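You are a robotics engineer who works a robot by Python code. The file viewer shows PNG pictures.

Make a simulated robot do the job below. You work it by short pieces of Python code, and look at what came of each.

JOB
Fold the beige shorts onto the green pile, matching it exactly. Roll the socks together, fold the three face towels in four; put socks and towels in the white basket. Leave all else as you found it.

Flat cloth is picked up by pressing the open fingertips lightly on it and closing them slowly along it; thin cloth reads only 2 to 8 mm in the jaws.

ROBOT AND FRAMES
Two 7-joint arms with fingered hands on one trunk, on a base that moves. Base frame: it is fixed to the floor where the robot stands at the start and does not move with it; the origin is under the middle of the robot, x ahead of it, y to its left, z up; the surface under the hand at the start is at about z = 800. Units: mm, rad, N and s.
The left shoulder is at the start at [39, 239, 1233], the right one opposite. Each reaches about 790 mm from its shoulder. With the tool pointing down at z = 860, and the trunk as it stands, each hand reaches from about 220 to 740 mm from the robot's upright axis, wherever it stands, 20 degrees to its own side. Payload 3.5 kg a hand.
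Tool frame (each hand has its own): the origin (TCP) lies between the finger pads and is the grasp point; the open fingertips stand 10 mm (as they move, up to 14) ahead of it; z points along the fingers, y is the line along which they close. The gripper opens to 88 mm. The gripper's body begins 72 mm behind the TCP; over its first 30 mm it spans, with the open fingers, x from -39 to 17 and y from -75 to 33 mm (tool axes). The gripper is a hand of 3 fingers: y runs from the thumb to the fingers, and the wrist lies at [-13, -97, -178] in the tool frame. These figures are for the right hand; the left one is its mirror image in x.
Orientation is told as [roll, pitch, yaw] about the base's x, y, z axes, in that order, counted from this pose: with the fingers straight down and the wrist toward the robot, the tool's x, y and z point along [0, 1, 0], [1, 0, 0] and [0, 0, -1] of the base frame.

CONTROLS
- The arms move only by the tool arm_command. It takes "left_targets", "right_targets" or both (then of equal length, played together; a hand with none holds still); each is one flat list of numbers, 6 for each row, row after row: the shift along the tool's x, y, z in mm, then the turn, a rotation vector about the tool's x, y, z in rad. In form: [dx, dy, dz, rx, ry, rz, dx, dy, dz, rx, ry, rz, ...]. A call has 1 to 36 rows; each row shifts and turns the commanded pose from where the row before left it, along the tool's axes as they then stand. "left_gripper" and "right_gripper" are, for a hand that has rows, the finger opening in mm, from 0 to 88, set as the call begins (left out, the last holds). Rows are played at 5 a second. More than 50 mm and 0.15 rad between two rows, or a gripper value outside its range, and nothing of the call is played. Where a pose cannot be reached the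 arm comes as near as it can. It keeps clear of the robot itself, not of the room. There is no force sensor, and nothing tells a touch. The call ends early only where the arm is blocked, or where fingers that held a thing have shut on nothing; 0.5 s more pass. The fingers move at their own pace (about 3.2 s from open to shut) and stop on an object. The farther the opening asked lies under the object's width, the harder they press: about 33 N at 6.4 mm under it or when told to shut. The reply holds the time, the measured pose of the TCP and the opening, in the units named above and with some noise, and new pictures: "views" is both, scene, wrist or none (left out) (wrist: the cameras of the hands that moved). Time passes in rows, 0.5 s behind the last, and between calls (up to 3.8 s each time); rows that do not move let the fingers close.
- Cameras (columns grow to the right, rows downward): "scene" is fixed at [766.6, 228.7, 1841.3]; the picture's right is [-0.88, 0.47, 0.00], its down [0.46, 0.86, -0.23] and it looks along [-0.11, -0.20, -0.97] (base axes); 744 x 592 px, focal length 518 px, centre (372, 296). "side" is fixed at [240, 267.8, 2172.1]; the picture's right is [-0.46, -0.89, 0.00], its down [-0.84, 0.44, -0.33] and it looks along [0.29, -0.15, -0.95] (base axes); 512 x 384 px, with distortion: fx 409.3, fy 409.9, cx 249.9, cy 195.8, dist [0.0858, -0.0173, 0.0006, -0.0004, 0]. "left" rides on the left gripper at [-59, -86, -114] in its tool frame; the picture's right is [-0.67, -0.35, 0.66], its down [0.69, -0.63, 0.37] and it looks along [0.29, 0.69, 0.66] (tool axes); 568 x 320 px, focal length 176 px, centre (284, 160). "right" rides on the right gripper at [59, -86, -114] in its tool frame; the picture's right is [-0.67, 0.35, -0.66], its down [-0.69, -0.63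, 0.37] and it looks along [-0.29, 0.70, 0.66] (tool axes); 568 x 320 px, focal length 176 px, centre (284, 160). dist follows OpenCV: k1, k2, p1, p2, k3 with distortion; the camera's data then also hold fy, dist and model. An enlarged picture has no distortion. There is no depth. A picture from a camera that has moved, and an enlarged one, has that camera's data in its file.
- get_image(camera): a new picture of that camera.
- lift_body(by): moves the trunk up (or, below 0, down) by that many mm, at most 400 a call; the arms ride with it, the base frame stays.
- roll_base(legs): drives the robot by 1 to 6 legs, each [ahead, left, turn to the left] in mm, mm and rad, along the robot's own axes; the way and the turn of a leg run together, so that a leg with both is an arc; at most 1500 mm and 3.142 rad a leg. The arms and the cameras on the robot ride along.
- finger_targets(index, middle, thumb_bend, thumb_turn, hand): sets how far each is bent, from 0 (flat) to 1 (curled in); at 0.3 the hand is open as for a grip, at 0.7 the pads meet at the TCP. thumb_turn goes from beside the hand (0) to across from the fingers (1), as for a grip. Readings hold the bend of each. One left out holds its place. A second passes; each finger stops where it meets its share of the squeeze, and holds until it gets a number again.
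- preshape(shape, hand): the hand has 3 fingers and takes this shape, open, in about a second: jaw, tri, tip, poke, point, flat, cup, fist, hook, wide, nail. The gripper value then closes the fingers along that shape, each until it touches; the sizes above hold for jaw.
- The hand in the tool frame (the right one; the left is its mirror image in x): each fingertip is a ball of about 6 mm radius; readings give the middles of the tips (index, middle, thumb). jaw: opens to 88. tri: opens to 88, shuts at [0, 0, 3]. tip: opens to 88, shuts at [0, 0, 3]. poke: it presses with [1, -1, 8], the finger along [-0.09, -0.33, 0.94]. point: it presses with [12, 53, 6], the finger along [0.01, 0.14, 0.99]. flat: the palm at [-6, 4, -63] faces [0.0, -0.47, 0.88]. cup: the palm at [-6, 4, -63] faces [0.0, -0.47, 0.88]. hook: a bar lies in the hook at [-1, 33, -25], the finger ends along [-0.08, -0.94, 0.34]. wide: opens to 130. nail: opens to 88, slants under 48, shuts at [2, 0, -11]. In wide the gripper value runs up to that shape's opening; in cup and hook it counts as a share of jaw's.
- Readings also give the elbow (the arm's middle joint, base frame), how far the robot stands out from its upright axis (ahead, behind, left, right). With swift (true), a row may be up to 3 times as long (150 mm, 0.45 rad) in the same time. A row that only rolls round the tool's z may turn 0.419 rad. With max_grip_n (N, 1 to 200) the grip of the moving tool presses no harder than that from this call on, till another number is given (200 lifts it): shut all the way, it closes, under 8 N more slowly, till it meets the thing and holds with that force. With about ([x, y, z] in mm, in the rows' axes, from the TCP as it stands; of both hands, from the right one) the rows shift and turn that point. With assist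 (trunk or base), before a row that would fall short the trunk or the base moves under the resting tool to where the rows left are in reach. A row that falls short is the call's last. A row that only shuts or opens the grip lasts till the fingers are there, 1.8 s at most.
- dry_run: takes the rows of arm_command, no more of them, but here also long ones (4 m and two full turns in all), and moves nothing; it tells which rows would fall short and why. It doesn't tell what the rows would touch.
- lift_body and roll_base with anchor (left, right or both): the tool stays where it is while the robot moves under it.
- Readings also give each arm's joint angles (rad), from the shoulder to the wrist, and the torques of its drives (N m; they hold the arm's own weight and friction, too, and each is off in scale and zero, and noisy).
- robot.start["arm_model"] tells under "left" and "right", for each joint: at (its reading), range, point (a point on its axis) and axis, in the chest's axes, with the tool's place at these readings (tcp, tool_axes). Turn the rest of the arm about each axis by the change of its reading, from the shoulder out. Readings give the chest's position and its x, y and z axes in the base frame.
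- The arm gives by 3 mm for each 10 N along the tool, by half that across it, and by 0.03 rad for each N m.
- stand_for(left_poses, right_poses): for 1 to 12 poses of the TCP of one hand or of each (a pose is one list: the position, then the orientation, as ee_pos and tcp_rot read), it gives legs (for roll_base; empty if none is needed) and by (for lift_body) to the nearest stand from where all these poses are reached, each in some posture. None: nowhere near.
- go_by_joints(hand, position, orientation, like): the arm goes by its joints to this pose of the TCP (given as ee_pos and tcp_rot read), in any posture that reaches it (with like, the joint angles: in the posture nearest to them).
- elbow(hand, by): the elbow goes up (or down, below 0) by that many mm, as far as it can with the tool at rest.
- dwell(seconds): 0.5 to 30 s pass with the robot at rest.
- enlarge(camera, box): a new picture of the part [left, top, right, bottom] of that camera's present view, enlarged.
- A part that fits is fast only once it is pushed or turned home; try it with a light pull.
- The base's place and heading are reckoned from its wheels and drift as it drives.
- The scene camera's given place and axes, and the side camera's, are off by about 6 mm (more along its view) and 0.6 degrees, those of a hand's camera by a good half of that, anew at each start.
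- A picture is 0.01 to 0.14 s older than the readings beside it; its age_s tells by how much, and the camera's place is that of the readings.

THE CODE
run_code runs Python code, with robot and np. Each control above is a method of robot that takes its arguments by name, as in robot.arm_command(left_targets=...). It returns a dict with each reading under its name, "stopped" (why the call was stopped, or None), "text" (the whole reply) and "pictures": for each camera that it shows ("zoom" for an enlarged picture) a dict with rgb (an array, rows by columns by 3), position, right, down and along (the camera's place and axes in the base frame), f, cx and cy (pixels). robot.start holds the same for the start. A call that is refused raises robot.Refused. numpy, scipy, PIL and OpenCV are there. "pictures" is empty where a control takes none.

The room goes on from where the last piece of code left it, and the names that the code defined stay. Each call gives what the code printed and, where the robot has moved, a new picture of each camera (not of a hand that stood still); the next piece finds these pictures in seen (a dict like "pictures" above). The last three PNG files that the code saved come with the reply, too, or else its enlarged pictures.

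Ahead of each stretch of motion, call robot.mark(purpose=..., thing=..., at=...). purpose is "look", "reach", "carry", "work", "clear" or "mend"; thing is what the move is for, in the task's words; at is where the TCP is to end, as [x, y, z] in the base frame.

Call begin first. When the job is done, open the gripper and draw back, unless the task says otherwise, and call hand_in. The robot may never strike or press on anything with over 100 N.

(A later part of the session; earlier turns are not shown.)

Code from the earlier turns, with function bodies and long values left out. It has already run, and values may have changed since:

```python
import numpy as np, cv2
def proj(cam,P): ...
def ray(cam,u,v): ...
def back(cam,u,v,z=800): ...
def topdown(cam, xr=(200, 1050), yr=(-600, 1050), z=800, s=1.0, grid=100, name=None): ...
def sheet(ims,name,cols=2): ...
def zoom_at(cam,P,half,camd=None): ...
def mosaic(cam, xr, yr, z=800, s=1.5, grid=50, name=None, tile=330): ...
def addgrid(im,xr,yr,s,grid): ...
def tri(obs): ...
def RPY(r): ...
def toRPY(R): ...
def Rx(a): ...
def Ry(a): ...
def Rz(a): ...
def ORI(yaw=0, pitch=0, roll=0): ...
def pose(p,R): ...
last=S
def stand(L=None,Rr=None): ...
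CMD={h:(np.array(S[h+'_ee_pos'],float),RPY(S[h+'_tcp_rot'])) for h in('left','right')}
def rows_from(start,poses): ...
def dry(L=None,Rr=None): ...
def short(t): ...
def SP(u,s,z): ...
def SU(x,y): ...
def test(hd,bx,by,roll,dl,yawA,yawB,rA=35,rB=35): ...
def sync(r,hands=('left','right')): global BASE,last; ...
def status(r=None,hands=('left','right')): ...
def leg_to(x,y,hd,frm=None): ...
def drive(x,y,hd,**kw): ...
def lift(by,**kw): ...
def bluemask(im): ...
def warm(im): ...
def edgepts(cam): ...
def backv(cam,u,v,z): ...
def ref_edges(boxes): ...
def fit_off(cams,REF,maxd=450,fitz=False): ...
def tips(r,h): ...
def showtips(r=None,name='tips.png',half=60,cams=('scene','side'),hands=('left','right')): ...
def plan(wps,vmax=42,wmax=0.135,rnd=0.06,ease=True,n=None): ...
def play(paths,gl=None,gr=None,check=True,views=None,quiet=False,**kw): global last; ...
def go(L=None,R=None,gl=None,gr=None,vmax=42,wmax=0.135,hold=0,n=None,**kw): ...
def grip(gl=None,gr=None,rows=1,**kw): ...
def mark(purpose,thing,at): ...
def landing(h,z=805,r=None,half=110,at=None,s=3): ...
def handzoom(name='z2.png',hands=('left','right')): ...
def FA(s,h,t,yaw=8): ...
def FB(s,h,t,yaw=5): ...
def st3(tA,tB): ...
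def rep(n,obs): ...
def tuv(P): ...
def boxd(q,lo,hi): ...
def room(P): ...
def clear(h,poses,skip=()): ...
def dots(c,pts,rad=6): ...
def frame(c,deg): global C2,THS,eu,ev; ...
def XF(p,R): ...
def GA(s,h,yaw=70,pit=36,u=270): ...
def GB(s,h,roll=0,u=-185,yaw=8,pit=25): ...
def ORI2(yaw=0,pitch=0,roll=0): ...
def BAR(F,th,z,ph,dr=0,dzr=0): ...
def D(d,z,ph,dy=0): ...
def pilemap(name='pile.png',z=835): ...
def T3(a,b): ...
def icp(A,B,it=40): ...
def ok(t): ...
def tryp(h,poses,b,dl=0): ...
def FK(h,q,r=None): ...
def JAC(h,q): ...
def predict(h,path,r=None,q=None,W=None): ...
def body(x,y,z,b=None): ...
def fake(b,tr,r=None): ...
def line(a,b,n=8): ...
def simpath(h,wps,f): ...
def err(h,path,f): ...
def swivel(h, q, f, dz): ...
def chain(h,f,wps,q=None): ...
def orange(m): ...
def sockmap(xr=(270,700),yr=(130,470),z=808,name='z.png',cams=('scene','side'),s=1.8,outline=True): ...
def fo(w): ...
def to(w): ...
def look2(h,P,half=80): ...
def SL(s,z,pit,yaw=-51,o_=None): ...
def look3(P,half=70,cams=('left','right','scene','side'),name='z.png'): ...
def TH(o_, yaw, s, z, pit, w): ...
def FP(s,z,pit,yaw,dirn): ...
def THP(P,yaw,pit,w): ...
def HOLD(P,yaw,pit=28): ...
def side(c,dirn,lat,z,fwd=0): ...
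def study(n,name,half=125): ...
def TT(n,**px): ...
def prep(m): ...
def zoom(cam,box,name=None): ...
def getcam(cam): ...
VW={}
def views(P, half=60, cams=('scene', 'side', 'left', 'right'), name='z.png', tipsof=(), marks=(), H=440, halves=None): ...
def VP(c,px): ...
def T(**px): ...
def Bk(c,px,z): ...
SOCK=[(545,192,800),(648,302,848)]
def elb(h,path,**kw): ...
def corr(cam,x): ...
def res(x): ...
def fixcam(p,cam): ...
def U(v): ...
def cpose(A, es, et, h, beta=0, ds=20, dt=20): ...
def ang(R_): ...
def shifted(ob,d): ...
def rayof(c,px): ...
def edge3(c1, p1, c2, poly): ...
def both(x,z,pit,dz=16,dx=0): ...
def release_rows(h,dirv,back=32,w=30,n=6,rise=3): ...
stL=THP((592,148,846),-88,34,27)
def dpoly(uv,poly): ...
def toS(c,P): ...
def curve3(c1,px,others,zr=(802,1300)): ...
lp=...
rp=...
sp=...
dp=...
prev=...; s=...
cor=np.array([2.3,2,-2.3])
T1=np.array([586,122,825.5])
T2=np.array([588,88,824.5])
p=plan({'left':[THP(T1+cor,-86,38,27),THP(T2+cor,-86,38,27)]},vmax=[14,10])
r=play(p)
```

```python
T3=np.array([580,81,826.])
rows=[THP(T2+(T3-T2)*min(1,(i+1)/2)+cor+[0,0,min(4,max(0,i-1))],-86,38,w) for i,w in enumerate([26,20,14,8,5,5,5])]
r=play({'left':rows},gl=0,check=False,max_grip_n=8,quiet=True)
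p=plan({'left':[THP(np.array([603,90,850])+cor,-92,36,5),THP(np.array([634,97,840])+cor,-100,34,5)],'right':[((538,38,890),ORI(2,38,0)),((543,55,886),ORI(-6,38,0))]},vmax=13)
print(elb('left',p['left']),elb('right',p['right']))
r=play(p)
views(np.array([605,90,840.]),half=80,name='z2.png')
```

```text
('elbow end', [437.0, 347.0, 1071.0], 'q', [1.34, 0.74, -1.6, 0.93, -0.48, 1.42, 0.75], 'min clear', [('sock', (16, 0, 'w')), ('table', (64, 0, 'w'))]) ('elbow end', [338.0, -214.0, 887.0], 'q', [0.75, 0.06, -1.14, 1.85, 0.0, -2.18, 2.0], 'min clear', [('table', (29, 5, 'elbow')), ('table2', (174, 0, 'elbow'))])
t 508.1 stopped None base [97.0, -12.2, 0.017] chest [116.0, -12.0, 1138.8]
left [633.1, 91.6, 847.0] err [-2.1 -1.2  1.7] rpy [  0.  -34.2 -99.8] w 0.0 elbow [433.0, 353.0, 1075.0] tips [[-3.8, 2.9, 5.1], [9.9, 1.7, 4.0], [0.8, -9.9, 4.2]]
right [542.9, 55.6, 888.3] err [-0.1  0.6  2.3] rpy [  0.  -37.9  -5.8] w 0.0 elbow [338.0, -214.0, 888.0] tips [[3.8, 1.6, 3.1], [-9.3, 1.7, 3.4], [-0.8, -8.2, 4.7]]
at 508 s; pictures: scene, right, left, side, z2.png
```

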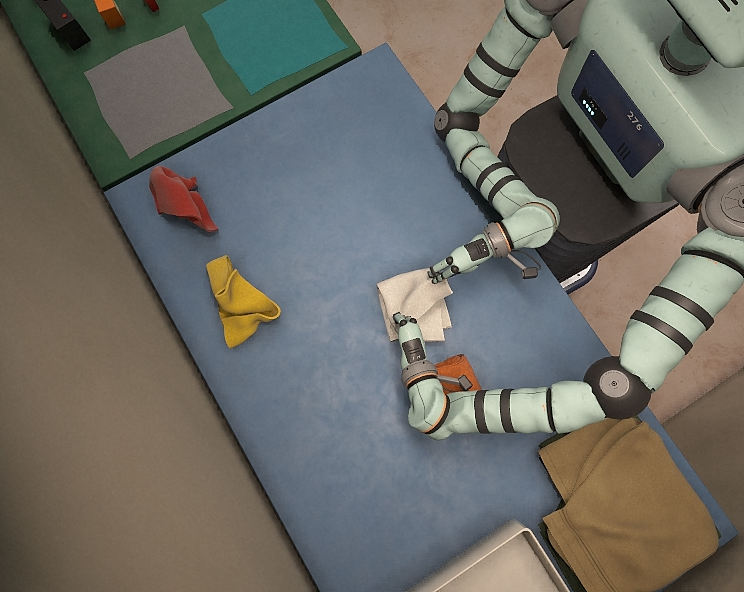

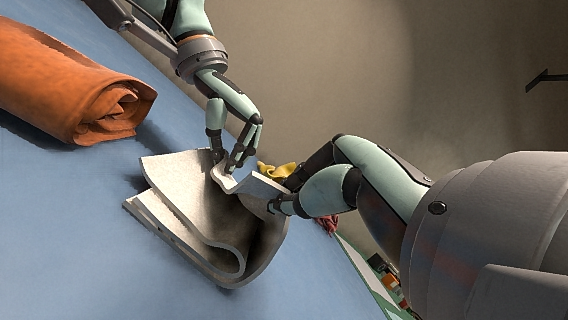

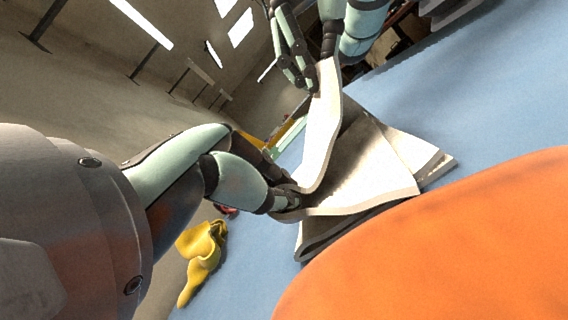

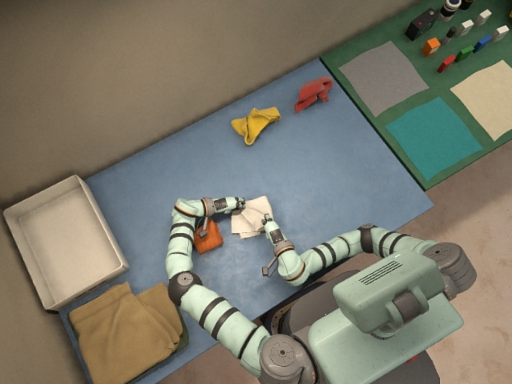

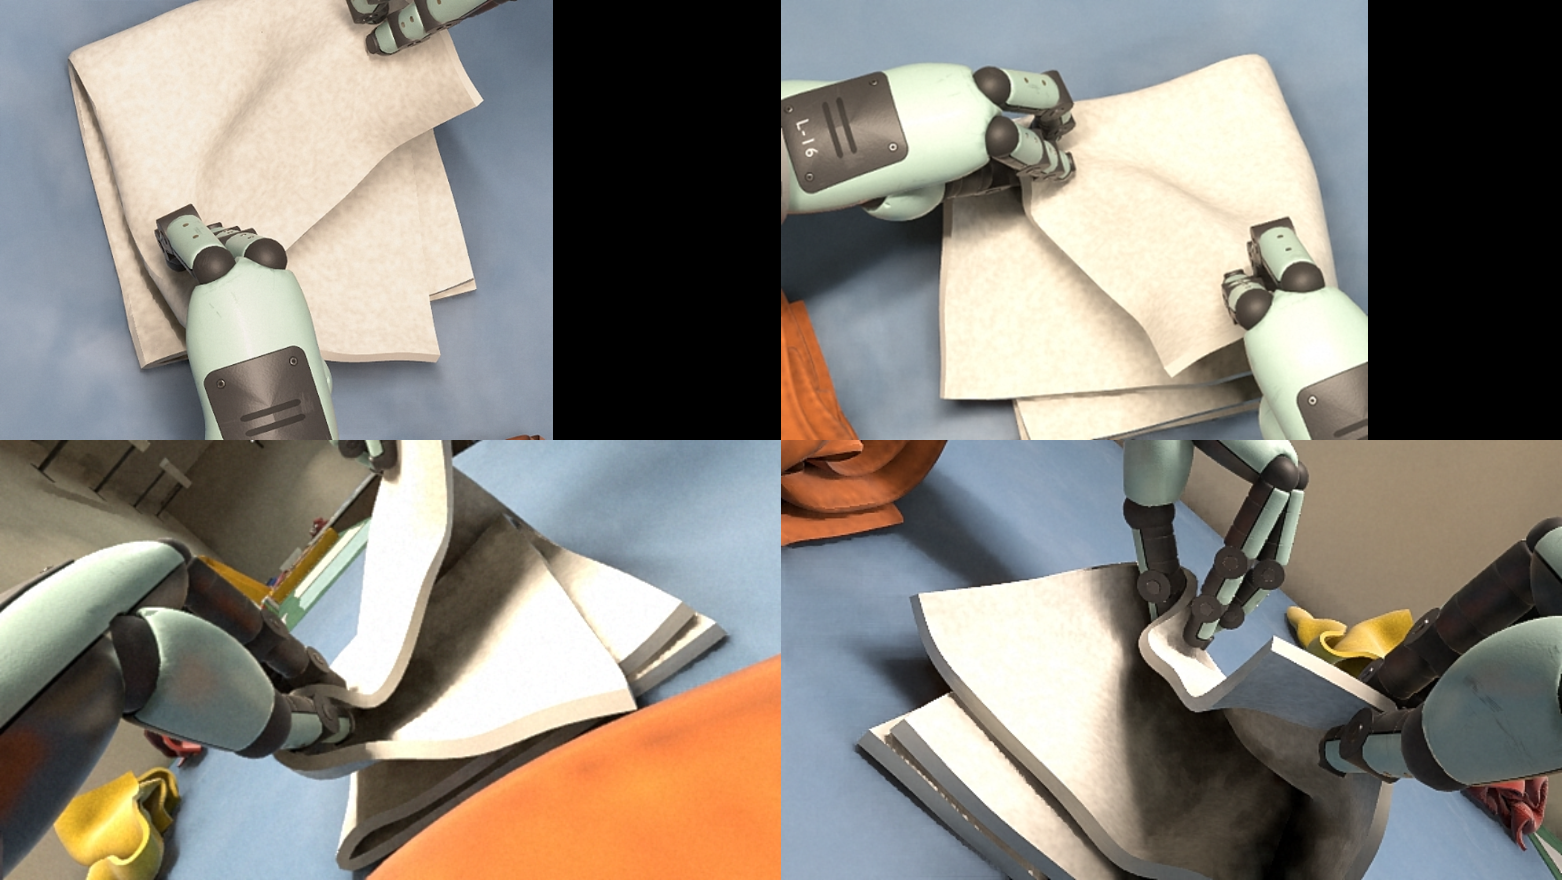

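```python
lp=[(632,700),(590,702),(540,715),(490,738),(440,748),(390,752),(350,762),(315,775),(290,770),(277,760),(283,720),(300,688),(330,692),(355,703),(378,700),(400,672),(418,620),(437,565),(448,520),(448,470)]
rp=[(915,596),(980,588),(1040,576),(1090,566),(1130,565),(1170,566),(1190,578),(1188,598),(1170,615),(1148,628),(1143,650),(1165,675),(1195,705),(1220,695),(1245,670),(1275,640)]
sp=[(438,357),(390,357),(330,357),(250,355),(190,340),(180,310),(230,280),(290,250),(340,200),(385,160),(430,130),(482,100)]
dp=[(944,398),(942,340),(945,270),(950,205),(960,150),(1000,130),(1025,170),(1028,205),(1045,235),(1090,280),(1140,322),(1172,376)]
prev=None;s=0
for px in lp:
    P,e=curve3('left',px,{'right':rp,'scene':sp,'side':dp},zr=(812,920))
    if prev is not None: s+=np.linalg.norm(P-prev)
    prev=P; print(px,P,e,round(s))
print('inner corner',T(left=(632,700),right=(915,596),scene=(438,357),side=(944,398)),'outer',T(right=(1275,640),scene=(482,100),side=(1172,376)))
print('lower',T(left=(725,633),right=(860,742),scene=(476,292)),T(left=(340,860),scene=(143,368)),'kink',T(scene=(68,62),side=(1255,55)))
print(tips(last,'left').round(),tips(last,'right').round())
```

```text
(632, 700) [575.  158.8 823.1] [4. 0. 4.] 0
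(590, 702) [580.1 155.  826. ] [4. 4. 7.] 7
(540, 715) [588.8 151.3 829.1] [7. 3. 6.] 17
(490, 738) [600.  146.5 830.1] [3. 0. 3.] 29
(440, 748) [610.3 141.3 833.9] [2. 1. 1.] 41
(390, 752) [620.7 135.4 839.4] [3. 3. 1.] 54
(350, 762) [631.8 129.  842.3] [2. 5. 2.] 68
(315, 775) [644.7 120.5 843.4] [3. 2. 4.] 83
(290, 770) [650.3 116.2 848.6] [3. 3. 8.] 92
(277, 760) [650.6 115.7 853.8] [11.  5. 13.] 97
(283, 720) [643.9 103.  857.8] [5. 0. 1.] 112
(300, 688) [631.7 102.8 861.1] [6. 0. 6.] 125
(330, 692) [626.5 100.8 852. ] [3. 3. 2.] 135
(355, 703) [623.7 101.  843. ] [1. 1. 0.] 145
(378, 700) [617.5 101.8 838.2] [3. 4. 2.] 153
(400, 672) [605.5 101.2 839.3] [3. 2. 2.] 165
(418, 620) [588.4  96.7 845.9] [10.  2.  4.] 184
(437, 565) [570.1  91.6 852.9] [10.  1.  4.] 204
(448, 520) [555.9  87.8 860.1] [8. 6. 5.] 220
(448, 470) [544.9  89.2 872.2] [5. 4. 5.] 237
inner corner (array([574.4, 159.1, 822.3]), [0.9, 0.9, 0.6, 2.2]) outer (array([528.7,  92.9, 892.2]), [0.8, 1.3, 1.5])
lower (array([544.9, 141.6, 802.8]), [1.3, 1.3, 1.9]) (array([669.2, 109.1, 809.4]), [1.5, 1.5]) kink (array([640. ,  -4.1, 813.4]), [0.9, 0.9])
[[628.  87. 844.]
 [642.  86. 845.]
 [635.  97. 838.]] [[546.  59. 887.]
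 [545.  46. 887.]
 [539.  55. 880.]]
at 508 s; pictures: none, as the robot has not moved
```

```python
p=plan({'left':[THP(np.array([618,99,836])+cor,-100,33,5),THP(np.array([611,99,828])+cor,-100,32,5)],'right':[((540,52,886),ORI(-8,38,0)),((540,52,884),ORI(-9,38,0))]},vmax=10)
print(elb('left',p['left']))
r=play(p,quiet=True)
views(np.array([605,100,830.]),half=75,name='z2.png')
print(tips(r,'left').round())
```

```text
('elbow end', [427.0, 368.0, 1075.0], 'q', [1.32, 0.81, -1.6, 1.09, -0.47, 1.28, 0.8], 'min clear', [('sock', (30, 4, 'w')), ('table', (78, 4, 'w'))])
[[606.  91. 833.]
 [619.  88. 832.]
 [612.  99. 825.]]
at 510 s; pictures: scene, right, left, side, z2.png
```

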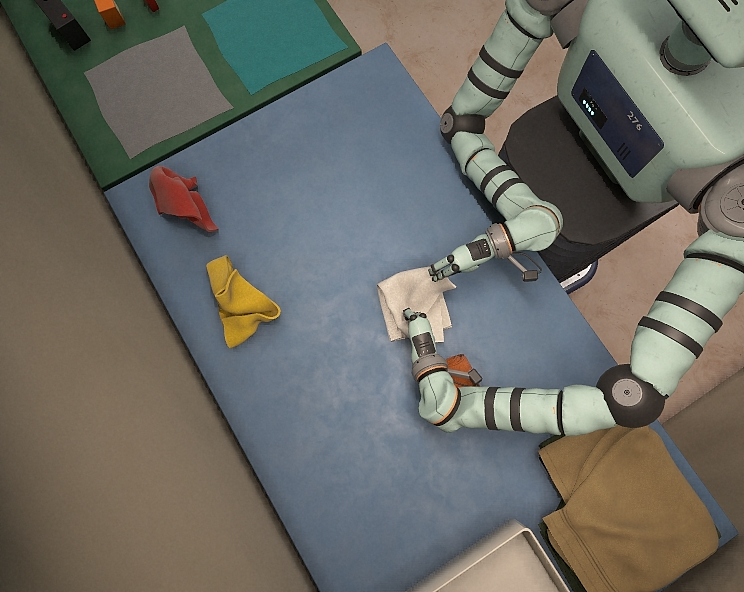

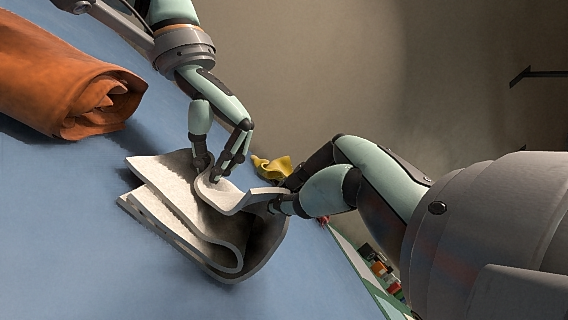

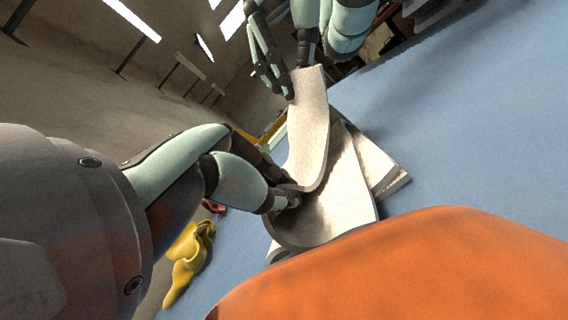

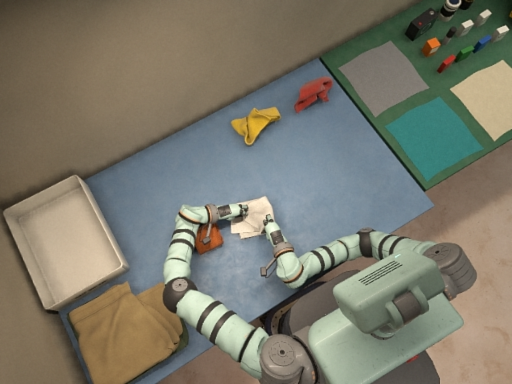

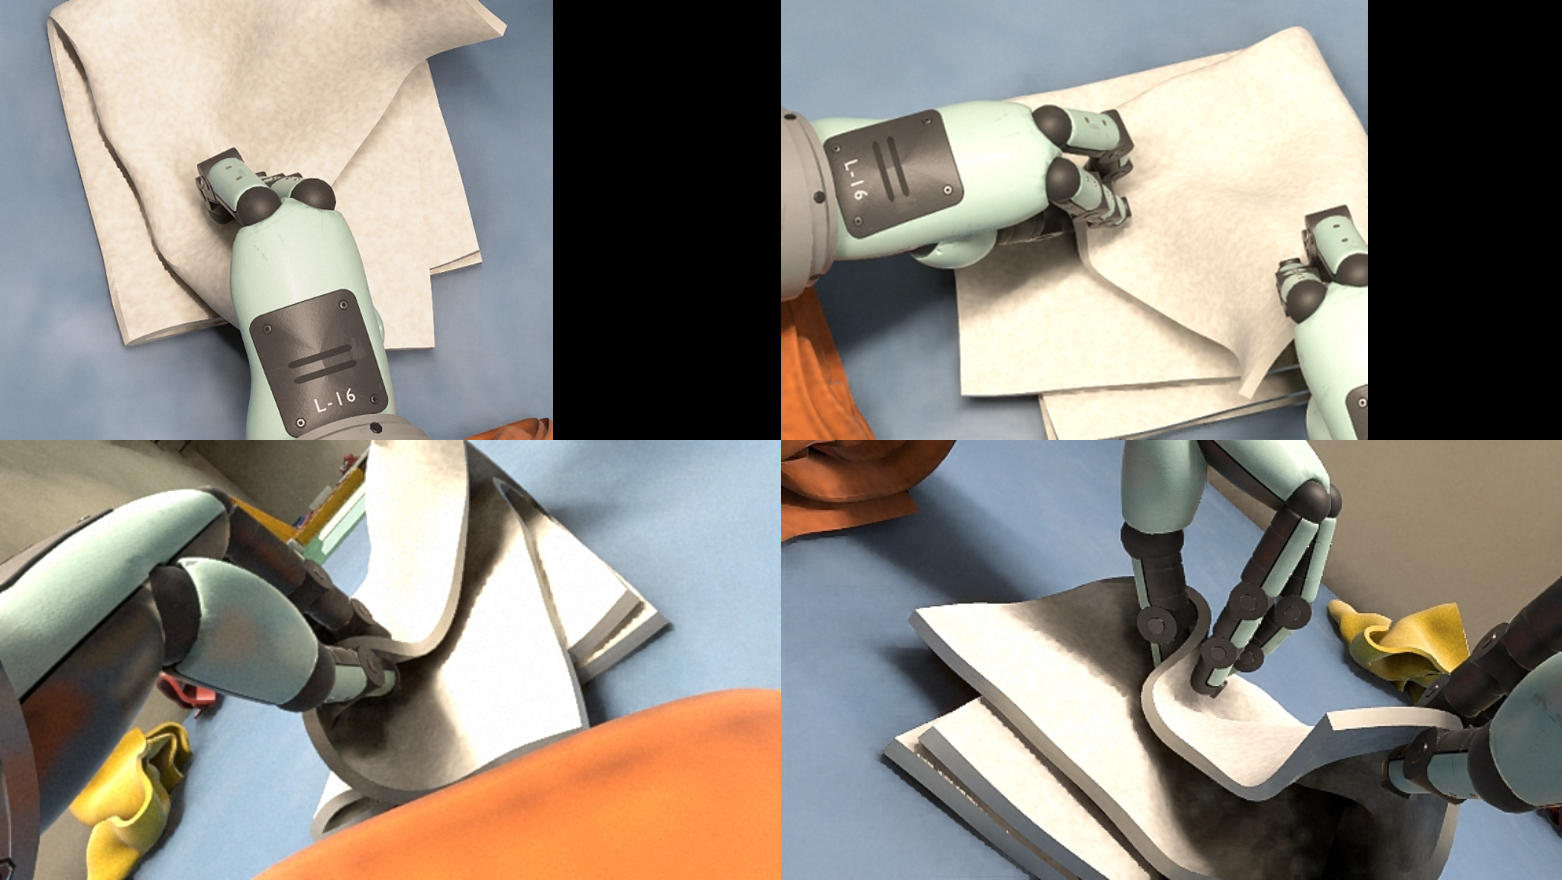

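```python
def THR(P,yaw,pit,roll,w): R_=ORI(yaw,pit,roll); return (np.array(P,float)-R_@to(w),R_)
p=plan({'left':[THR(np.array([612,94,846])+cor,-96,33,-15,5),THR(np.array([612,91,850])+cor,-90,33,-35,5)]},vmax=10)
print(elb('left',p['left']),clear('left',p['left']),[(P+R_@np.array([-59,-86,-114])).round() for P,R_ in p['left'][-1:]])
r=play(p,quiet=True)
views(np.array([605,100,830.]),half=75,name='z2.png')
print(tips(r,'left').round())
```

```text
('elbow end', [444.0, 329.0, 1069.0], 'q', [1.37, 0.68, -1.71, 0.83, -0.38, 1.53, 1.27], 'min clear', [('sock', (31, 6, 'w')), ('table', (71, 6, 'w'))]) (65, 6, 'ring', 'table') [array([598., 221., 928.])]
[[613.  83. 856.]
 [623.  82. 848.]
 [614.  91. 847.]]
at 512 s; pictures: scene, left, side, z2.png
```

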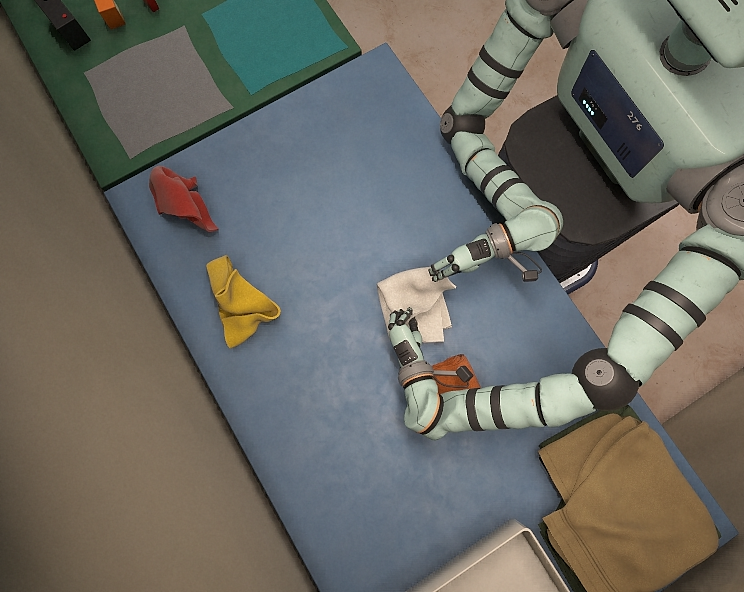

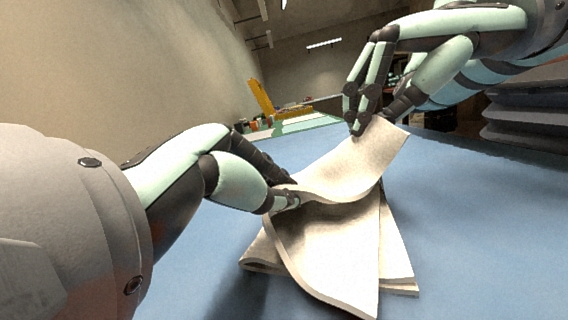

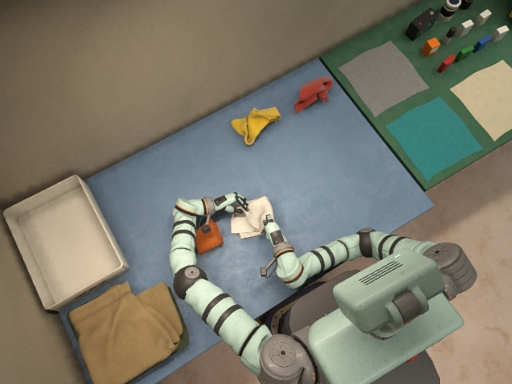

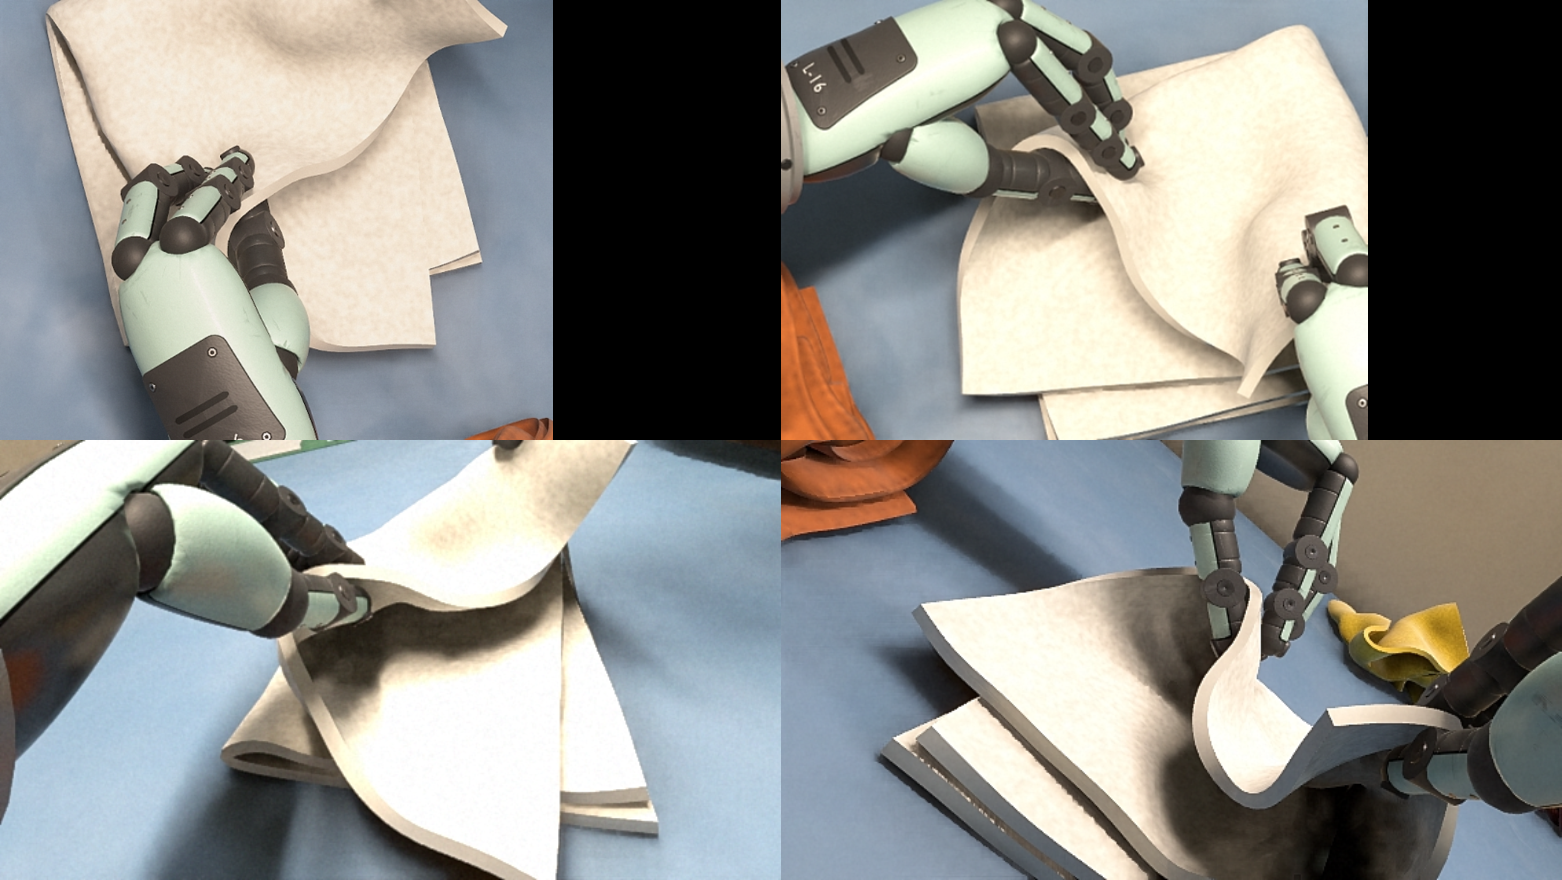

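```python
Lw=[THR(np.array([645,96,846])+cor,-97,32,-42,5),THR(np.array([670,94,828])+cor,-104,30,-48,5)]
Rw=[((556,90,876),ORI(-8,38,0)),((574,119,836),ORI(-8,38,0))]
p=plan({'left':Lw,'right':Rw},vmax=12)
print(len(p['left']),elb('left',p['left']),clear('left',p['left']),elb('right',p['right']),sep='\n')
print(dry(L=p['left'],Rr=p['right']))
```

```text
10
('elbow end', [458.0, 216.0, 1053.0], 'q', [1.42, 0.24, -1.5, 0.36, -0.96, 2.21, 1.14], 'min clear', [('sock', (32, 0, 'w')), ('table', (61, 4, 'w'))])
(32, 9, 'ring', 'table')
('elbow end', [347.0, -152.0, 910.0], 'q', [0.87, -0.13, -1.19, 1.37, -0.04, -2.02, 2.16], 'min clear', [('table', (26, 0, 'elbow')), ('sock', (126, 9, 'w'))])
left hand would fall short: row 3, 4, 5, 6, 7, 8, 9 (row 3: the arm is stretched; short by 4.0 mm and 0.017 rad; the last pose is in reach with the trunk moved by -200.0 mm; with assist the robot looks for a place from which the rows are in reach)
left fingertips at the last pose, as now bent (base frame): [[669.0, 85.0, 834.0], [677.0, 83.0, 822.0], [671.0, 95.0, 825.0]]
right fingertips at the last pose, as now bent (base frame): [[577.0, 121.0, 838.0], [576.0, 109.0, 837.0], [570.0, 118.0, 831.0]]
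at 512 s; pictures: scene, side
```

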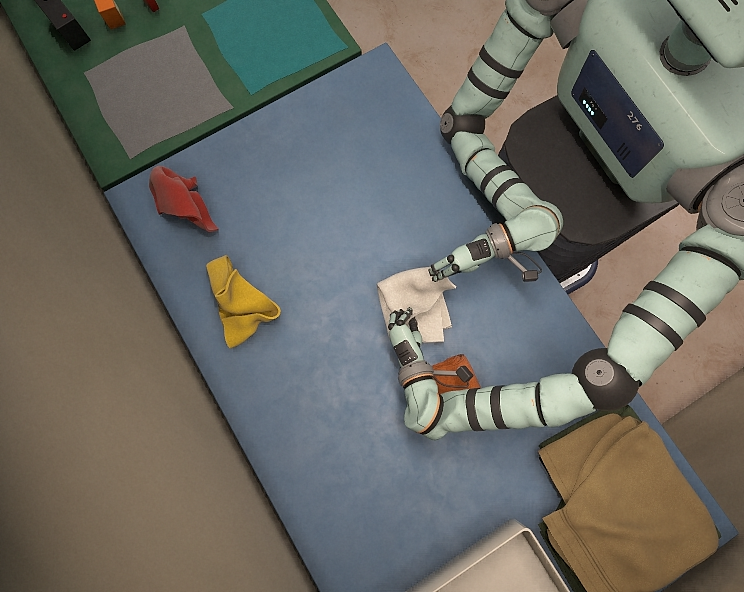

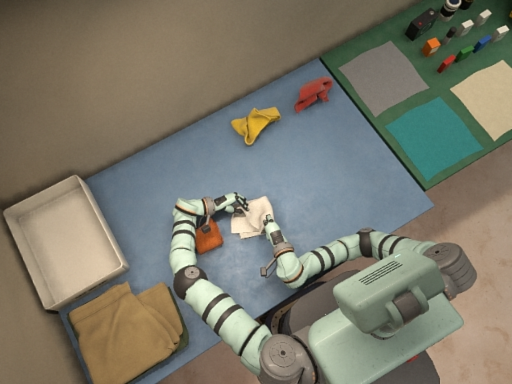

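```python
Lw=[THR(np.array([643,97,846])+cor,-70,26,-40,5),THR(np.array([668,95,829])+cor,-55,18,-48,5)]
Rw=[((556,90,876),ORI(-8,38,0)),((572,117,838),ORI(-8,38,0))]
p=plan({'left':Lw,'right':Rw},vmax=12)
print(len(p['left']),elb('left',p['left']),clear('left',p['left']),elb('right',p['right']),sep='\n')
mark('work','white face towel',Lw[-1][0])
r=play(p)
views(np.array([615,100,830.]),half=85,name='z2.png')
```

```text
10
('elbow end', [443.0, 325.0, 1060.0], 'q', [1.35, 0.65, -1.73, 0.75, -0.18, 1.18, 1.75], 'min clear', [('sock', (21, 9, 'w')), ('table', (59, 9, 'w'))])
(42, 9, 'palm', 'table')
('elbow end', [346.0, -154.0, 909.0], 'q', [0.86, -0.12, -1.18, 1.39, -0.04, -2.03, 2.15], 'min clear', [('table', (26, 0, 'elbow')), ('sock', (129, 9, 'w'))])
t 513.9 stopped None base [97.0, -12.2, 0.017] chest [116.2, -11.7, 1139.0]
left [676.4, 91.9, 830.9] err [-2.  -0.8  0.5] rpy [-49.7 -11.8 -41.1] w 0.0 elbow [441.0, 329.0, 1068.0] tips [[-4.0, 1.7, 2.9], [9.8, 1.9, 5.1], [2.3, -9.5, 4.2]]
right [572.1, 117.0, 840.9] err [0.1 0.  2.9] rpy [  0.1 -38.4  -8.3] w 0.0 elbow [370.0, -157.0, 929.0] tips [[2.5, 1.7, 3.3], [-8.4, 1.5, 3.7], [-0.8, -8.2, 4.7]]
at 514 s; pictures: scene, right, left, side, z2.png
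```

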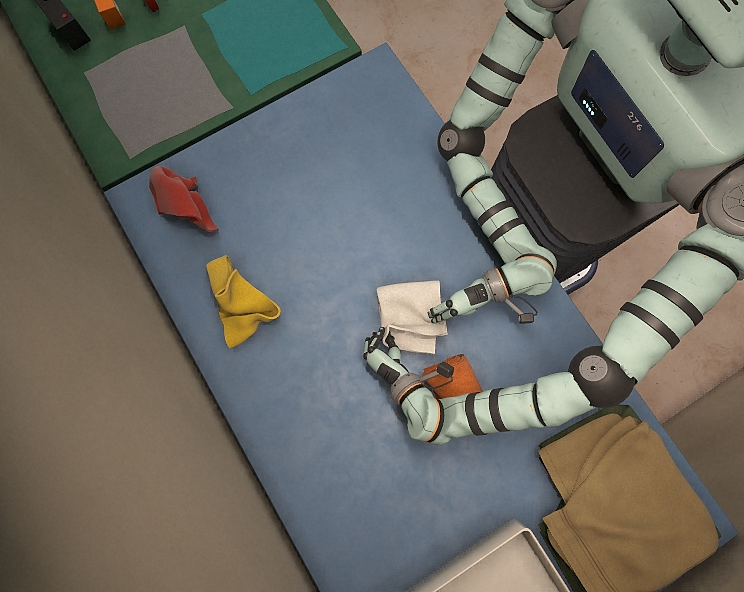

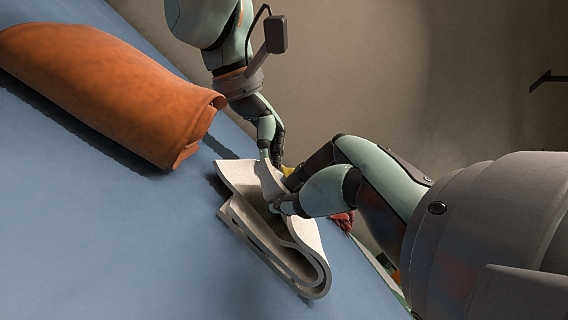

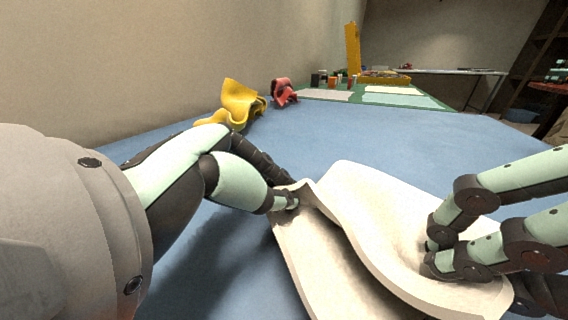

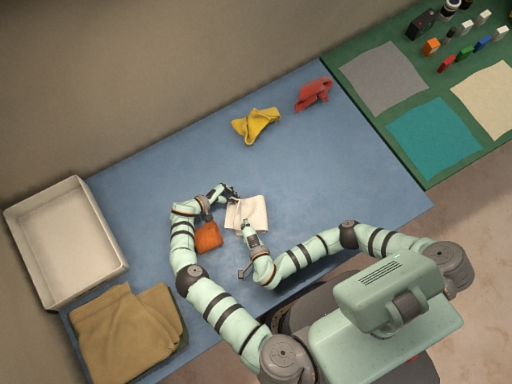

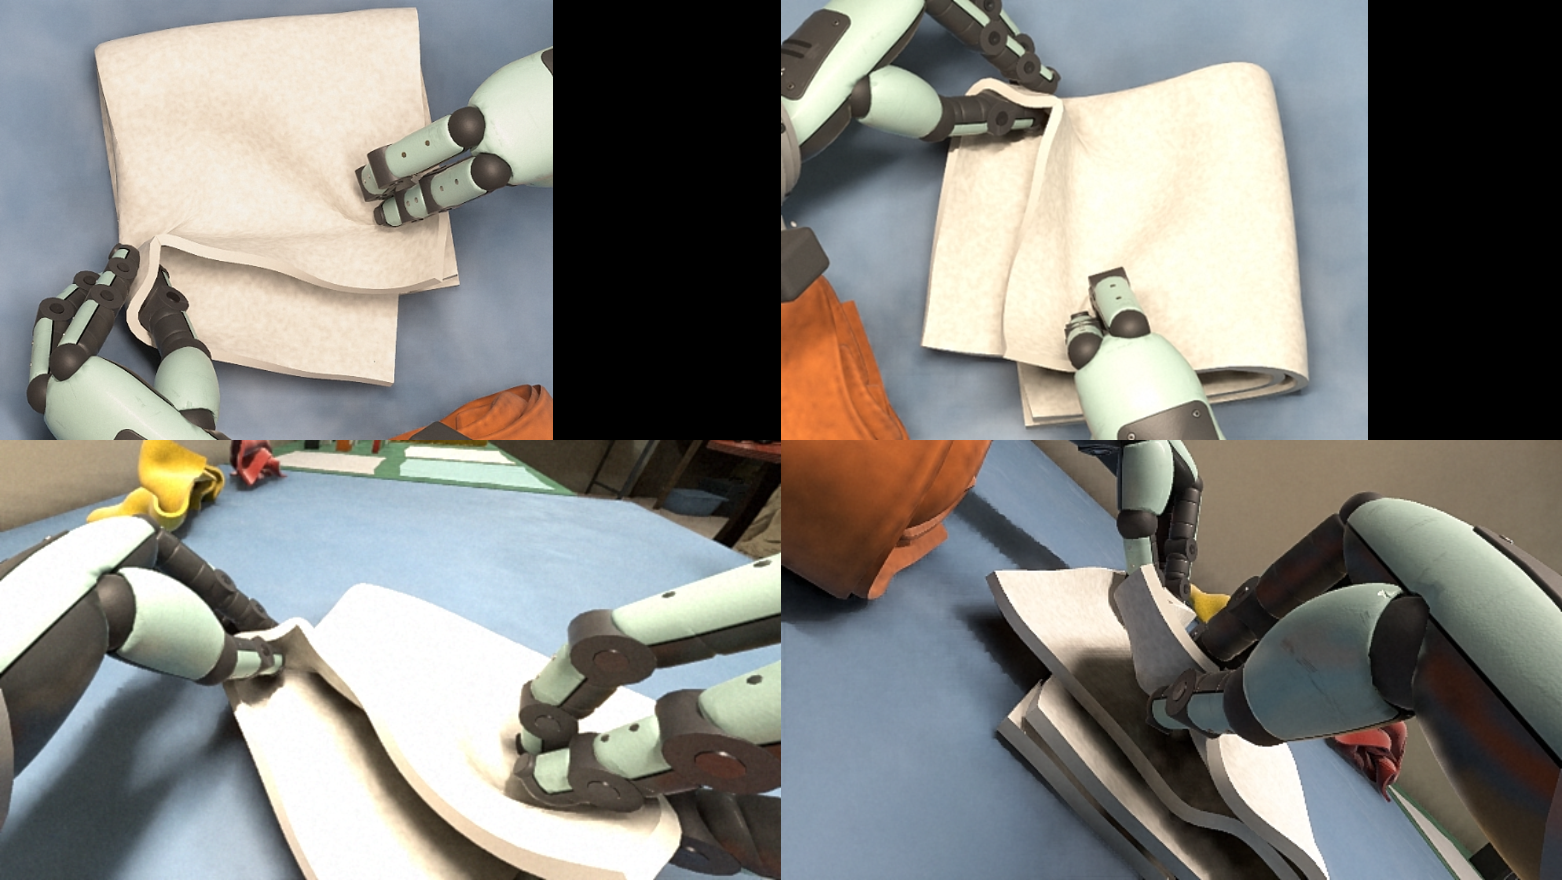

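```python
print('inner corner',T(scene=(394,384),side=(922,346),right=(992,575)),'outer',T(scene=(441,282),left=(678,845)))
rp=[(990,578),(1005,612),(1050,660),(1095,705),(1135,755),(1175,800),(1230,835)]
for px in ((396,340),(398,296)): print('near edge',edge3('scene',px,'right',rp))
for px in ((960,350),(1000,356)): print('near edge',edge3('side',px,'right',rp))
print('end edge',edge3('scene',(300,372),'side',[(922,346),(927,290),(933,230),(945,160)]),edge3('scene',(230,356),'side',[(922,346),(927,290),(933,230),(945,160)]))
print('apex',T(scene=(133,320),side=(975,85)))
print('lower',T(scene=(459,285),side=(1024,424),right=(998,728)),'NR',T(scene=(417,9),side=(1306,380)),'K',T(scene=(96,46),side=(1255,64)))
```

```text
inner corner (array([604. , 173.6, 815.8]), [0.9, 1.3, 1.1]) outer (array([581. , 151.7, 873.3]), [0.7, 0.7])
near edge (array([595.2, 159.1, 812.4]), 0.0)
near edge (array([586.1, 144.5, 813.5]), 0.1)
near edge (array([595.5, 161.7, 812.7]), 0.2)
near edge (array([585.8, 149.5, 814.5]), 0.2)
end edge (array([636.1, 153.2, 825.4]), 0.0) (array([658.1, 136.2, 837.8]), 0.0)
apex (array([683.7, 108.2, 833.8]), [1.9, 1.9])
lower (array([560.3, 151.5, 802.2]), [0.4, 0.9, 0.7]) NR (array([522.1,  48. , 814.9]), [0.3, 0.3]) K (array([643.6,   4.3, 823.6]), [1.9, 1.9])
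at 514 s; pictures: none, as the robot has not moved
```

```python
p=plan({'right':[((590,130,840),ORI(-12,41,0)),((599,135,828),ORI(-14,43,0))]},vmax=11)
print(elb('right',p['right']),[boxd(P+R_@np.array([59,-86,-114]),*SOCK).round() for P,R_ in p['right']],[boxd(P+R_@np.array([0,-50,-90]),*SOCK).round() for P,R_ in p['right']])
mark('mend','corners of the white face towel',(599,135,830))
r=play(p)
views(np.array([610,135,830.]),half=70,name='z2.png')
```

```text
('elbow end', [363.0, -109.0, 949.0], 'q', [1.05, -0.24, -1.3, 1.03, 0.13, -2.1, 2.44], 'min clear', [('table', (37, 5, 'w')), ('sock', (89, 5, 'w'))]) [np.float64(103.0), np.float64(96.0), np.float64(86.0), np.float64(76.0), np.float64(70.0), np.float64(68.0)] [np.float64(94.0), np.float64(85.0), np.float64(74.0), np.float64(63.0), np.float64(56.0), np.float64(54.0)]
t 516.0 stopped None base [97.0, -12.2, 0.017] chest [116.0, -11.5, 1139.5]
right [598.9, 135.1, 831.0] err [-0.1  0.1  3. ] rpy [  0.1 -42.9 -14. ] w 0.0 elbow [377.0, -110.0, 965.0] tips [[2.5, 1.7, 3.3], [-8.4, 1.5, 3.7], [-0.8, -8.2, 4.7]]
at 516 s; pictures: scene, right, side, z2.png
```

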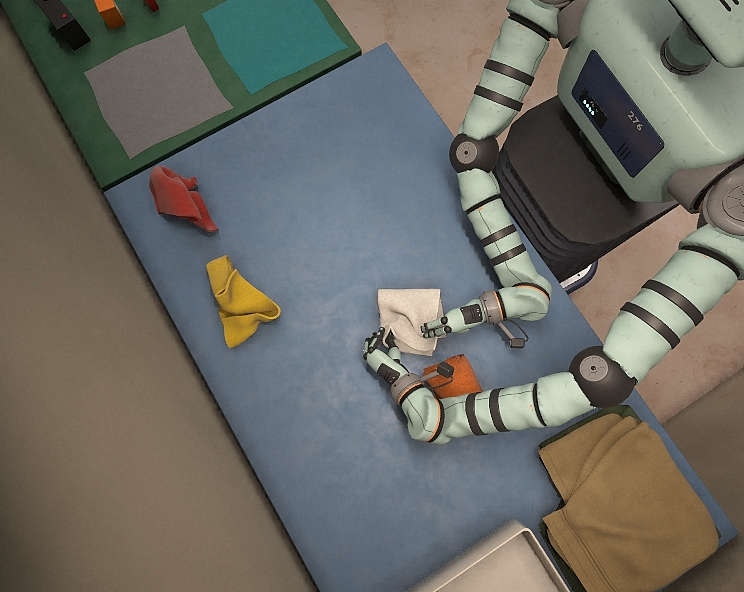

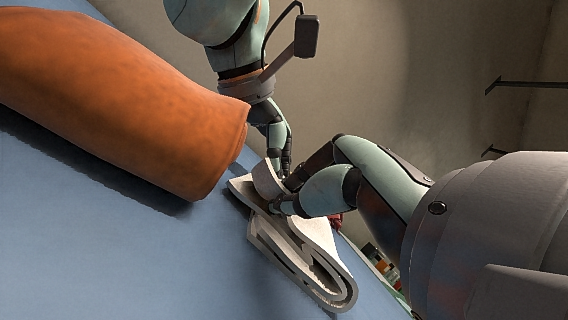

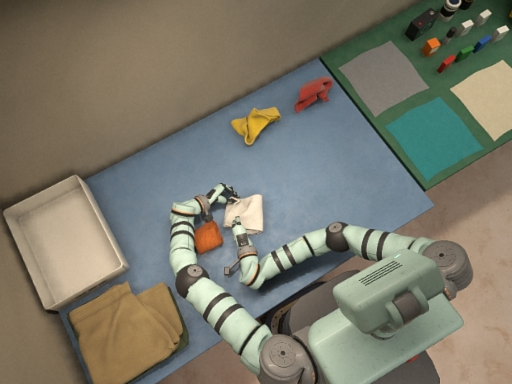

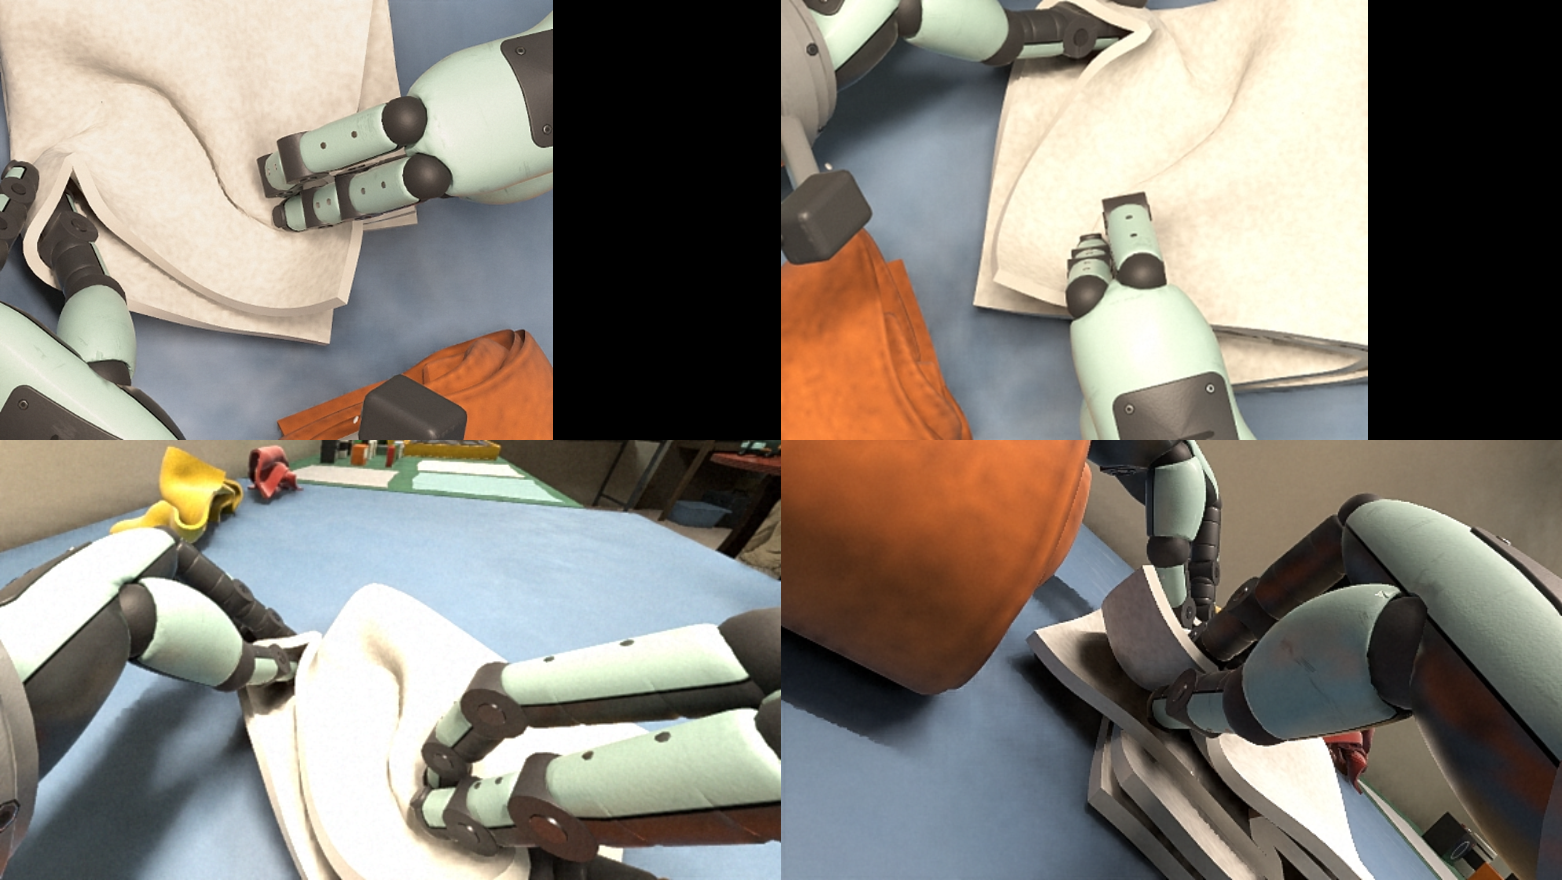

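```python
print('inner corner',T(scene=(329,344),side=(975,305),right=(1031,638)),'outer',T(scene=(346,303),side=(995,275),right=(1148,568)))
rp=[(1031,640),(1050,668),(1085,692),(1130,720),(1180,765),(1240,815)]
for px in ((1000,309),(1030,313),(1065,318)): print('near edge',edge3('side',px,'right',rp))
print('lower',T(scene=(416,222),right=(1090,797)),Bk('right',(1090,797),802))
sockmap((490,730),(-40,230),z=812,outline=False,s=2.4)
```

```text
inner corner (array([610.4, 174.8, 808.6]), [1.1, 1.2, 0.8]) outer (array([605.6, 167.6, 846.2]), [0.9, 0.6, 0.9])
near edge (array([604.5, 169. , 808.4]), 0.1)
near edge (array([598.4, 161.1, 809.9]), 0.0)
near edge (array([590.8, 152.1, 813.4]), 0.1)
lower (array([566.2, 153.9, 803.2]), [0.4, 0.4]) [568.3 152.7 802. ]
at 516 s; pictures: z.png
```

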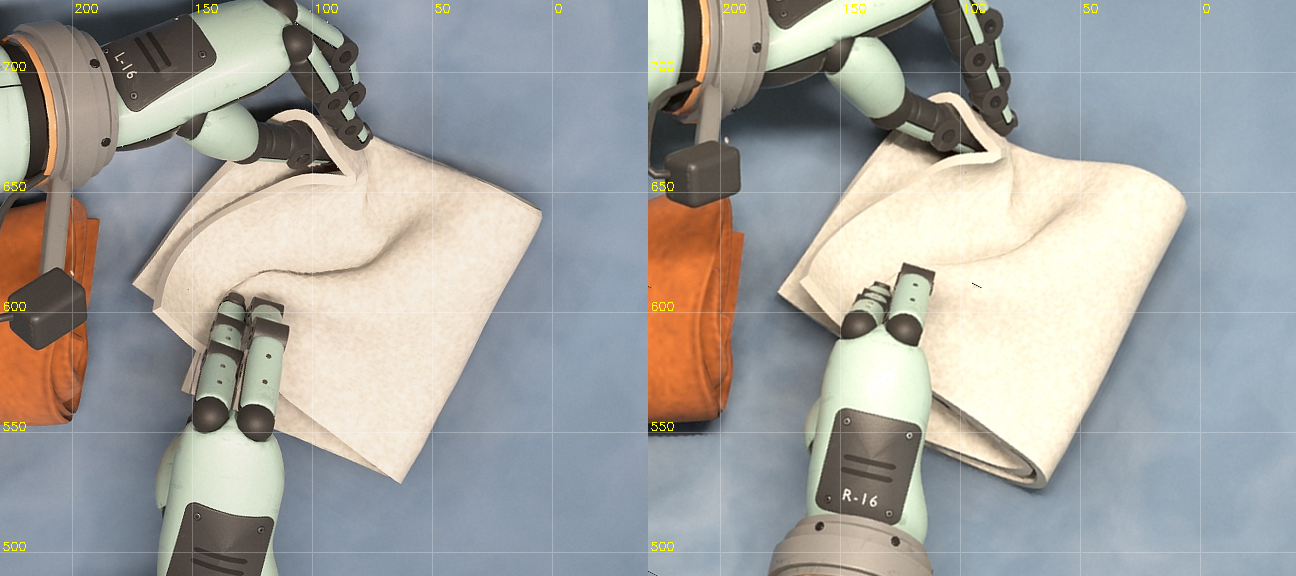

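```python
relR=release_rows('right',(-0.97,0.2,0),back=26,w=32,n=5,rise=2)
C0=dict(CMD); CMD['right']=relR[-1]
q=plan({'right':[THP((571,160,812),-6,44,32)],'left':[(C0['left'][0]+[-6,-4,26],C0['left'][1])]},vmax=10)
CMD.update(C0)
pa={'right':relR+q['right'],'left':[CMD['left']]*len(relR)+q['left']}
print(len(pa['right']),elb('right',pa['right']),[boxd(P+R_@np.array([5,-50,-70]),*SOCK).round() for P,R_ in pa['right']])
r=play(pa,gr=32)
print(tips(r,'right').round())
views(np.array([605,150,825.]),half=60,name='z2.png',tipsof=('right',))
```

```text
10 ('elbow end', [383.0, -110.0, 970.0], 'q', [1.17, -0.2, -1.5, 1.11, 0.31, -2.09, 2.53], 'min clear', [('table', (36, 9, 'w')), ('sock', (92, 0, 'w'))]) [np.float64(43.0), np.float64(44.0), np.float64(46.0), np.float64(49.0), np.float64(52.0), np.float64(51.0), np.float64(50.0), np.float64(49.0), np.float64(48.0), np.float64(47.0)]
t 518.5 stopped None base [97.0, -12.2, 0.017] chest [116.3, -11.5, 1139.2]
right [585.4, 158.4, 833.2] err [-0.1 -0.1  3.2] rpy [ -0.1 -43.9  -6.3] w 33.3 elbow [385.0, -111.0, 974.0] tips [[5.0, 21.7, 4.0], [-9.4, 21.8, 3.1], [-0.1, -23.3, 2.4]]
left [670.6, 87.7, 857.5] err [-1.8 -1.   1.1] rpy [-49.5 -11.9 -41. ] w 0.0 elbow [439.0, 348.0, 1093.0] tips [[-4.0, 1.7, 2.9], [9.8, 1.9, 5.1], [2.3, -9.5, 4.2]]
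[[604. 161. 845.]
 [602. 147. 846.]
 [570. 160. 815.]]
left not in view
at 519 s; pictures: scene, right, left, side, z2.png
```

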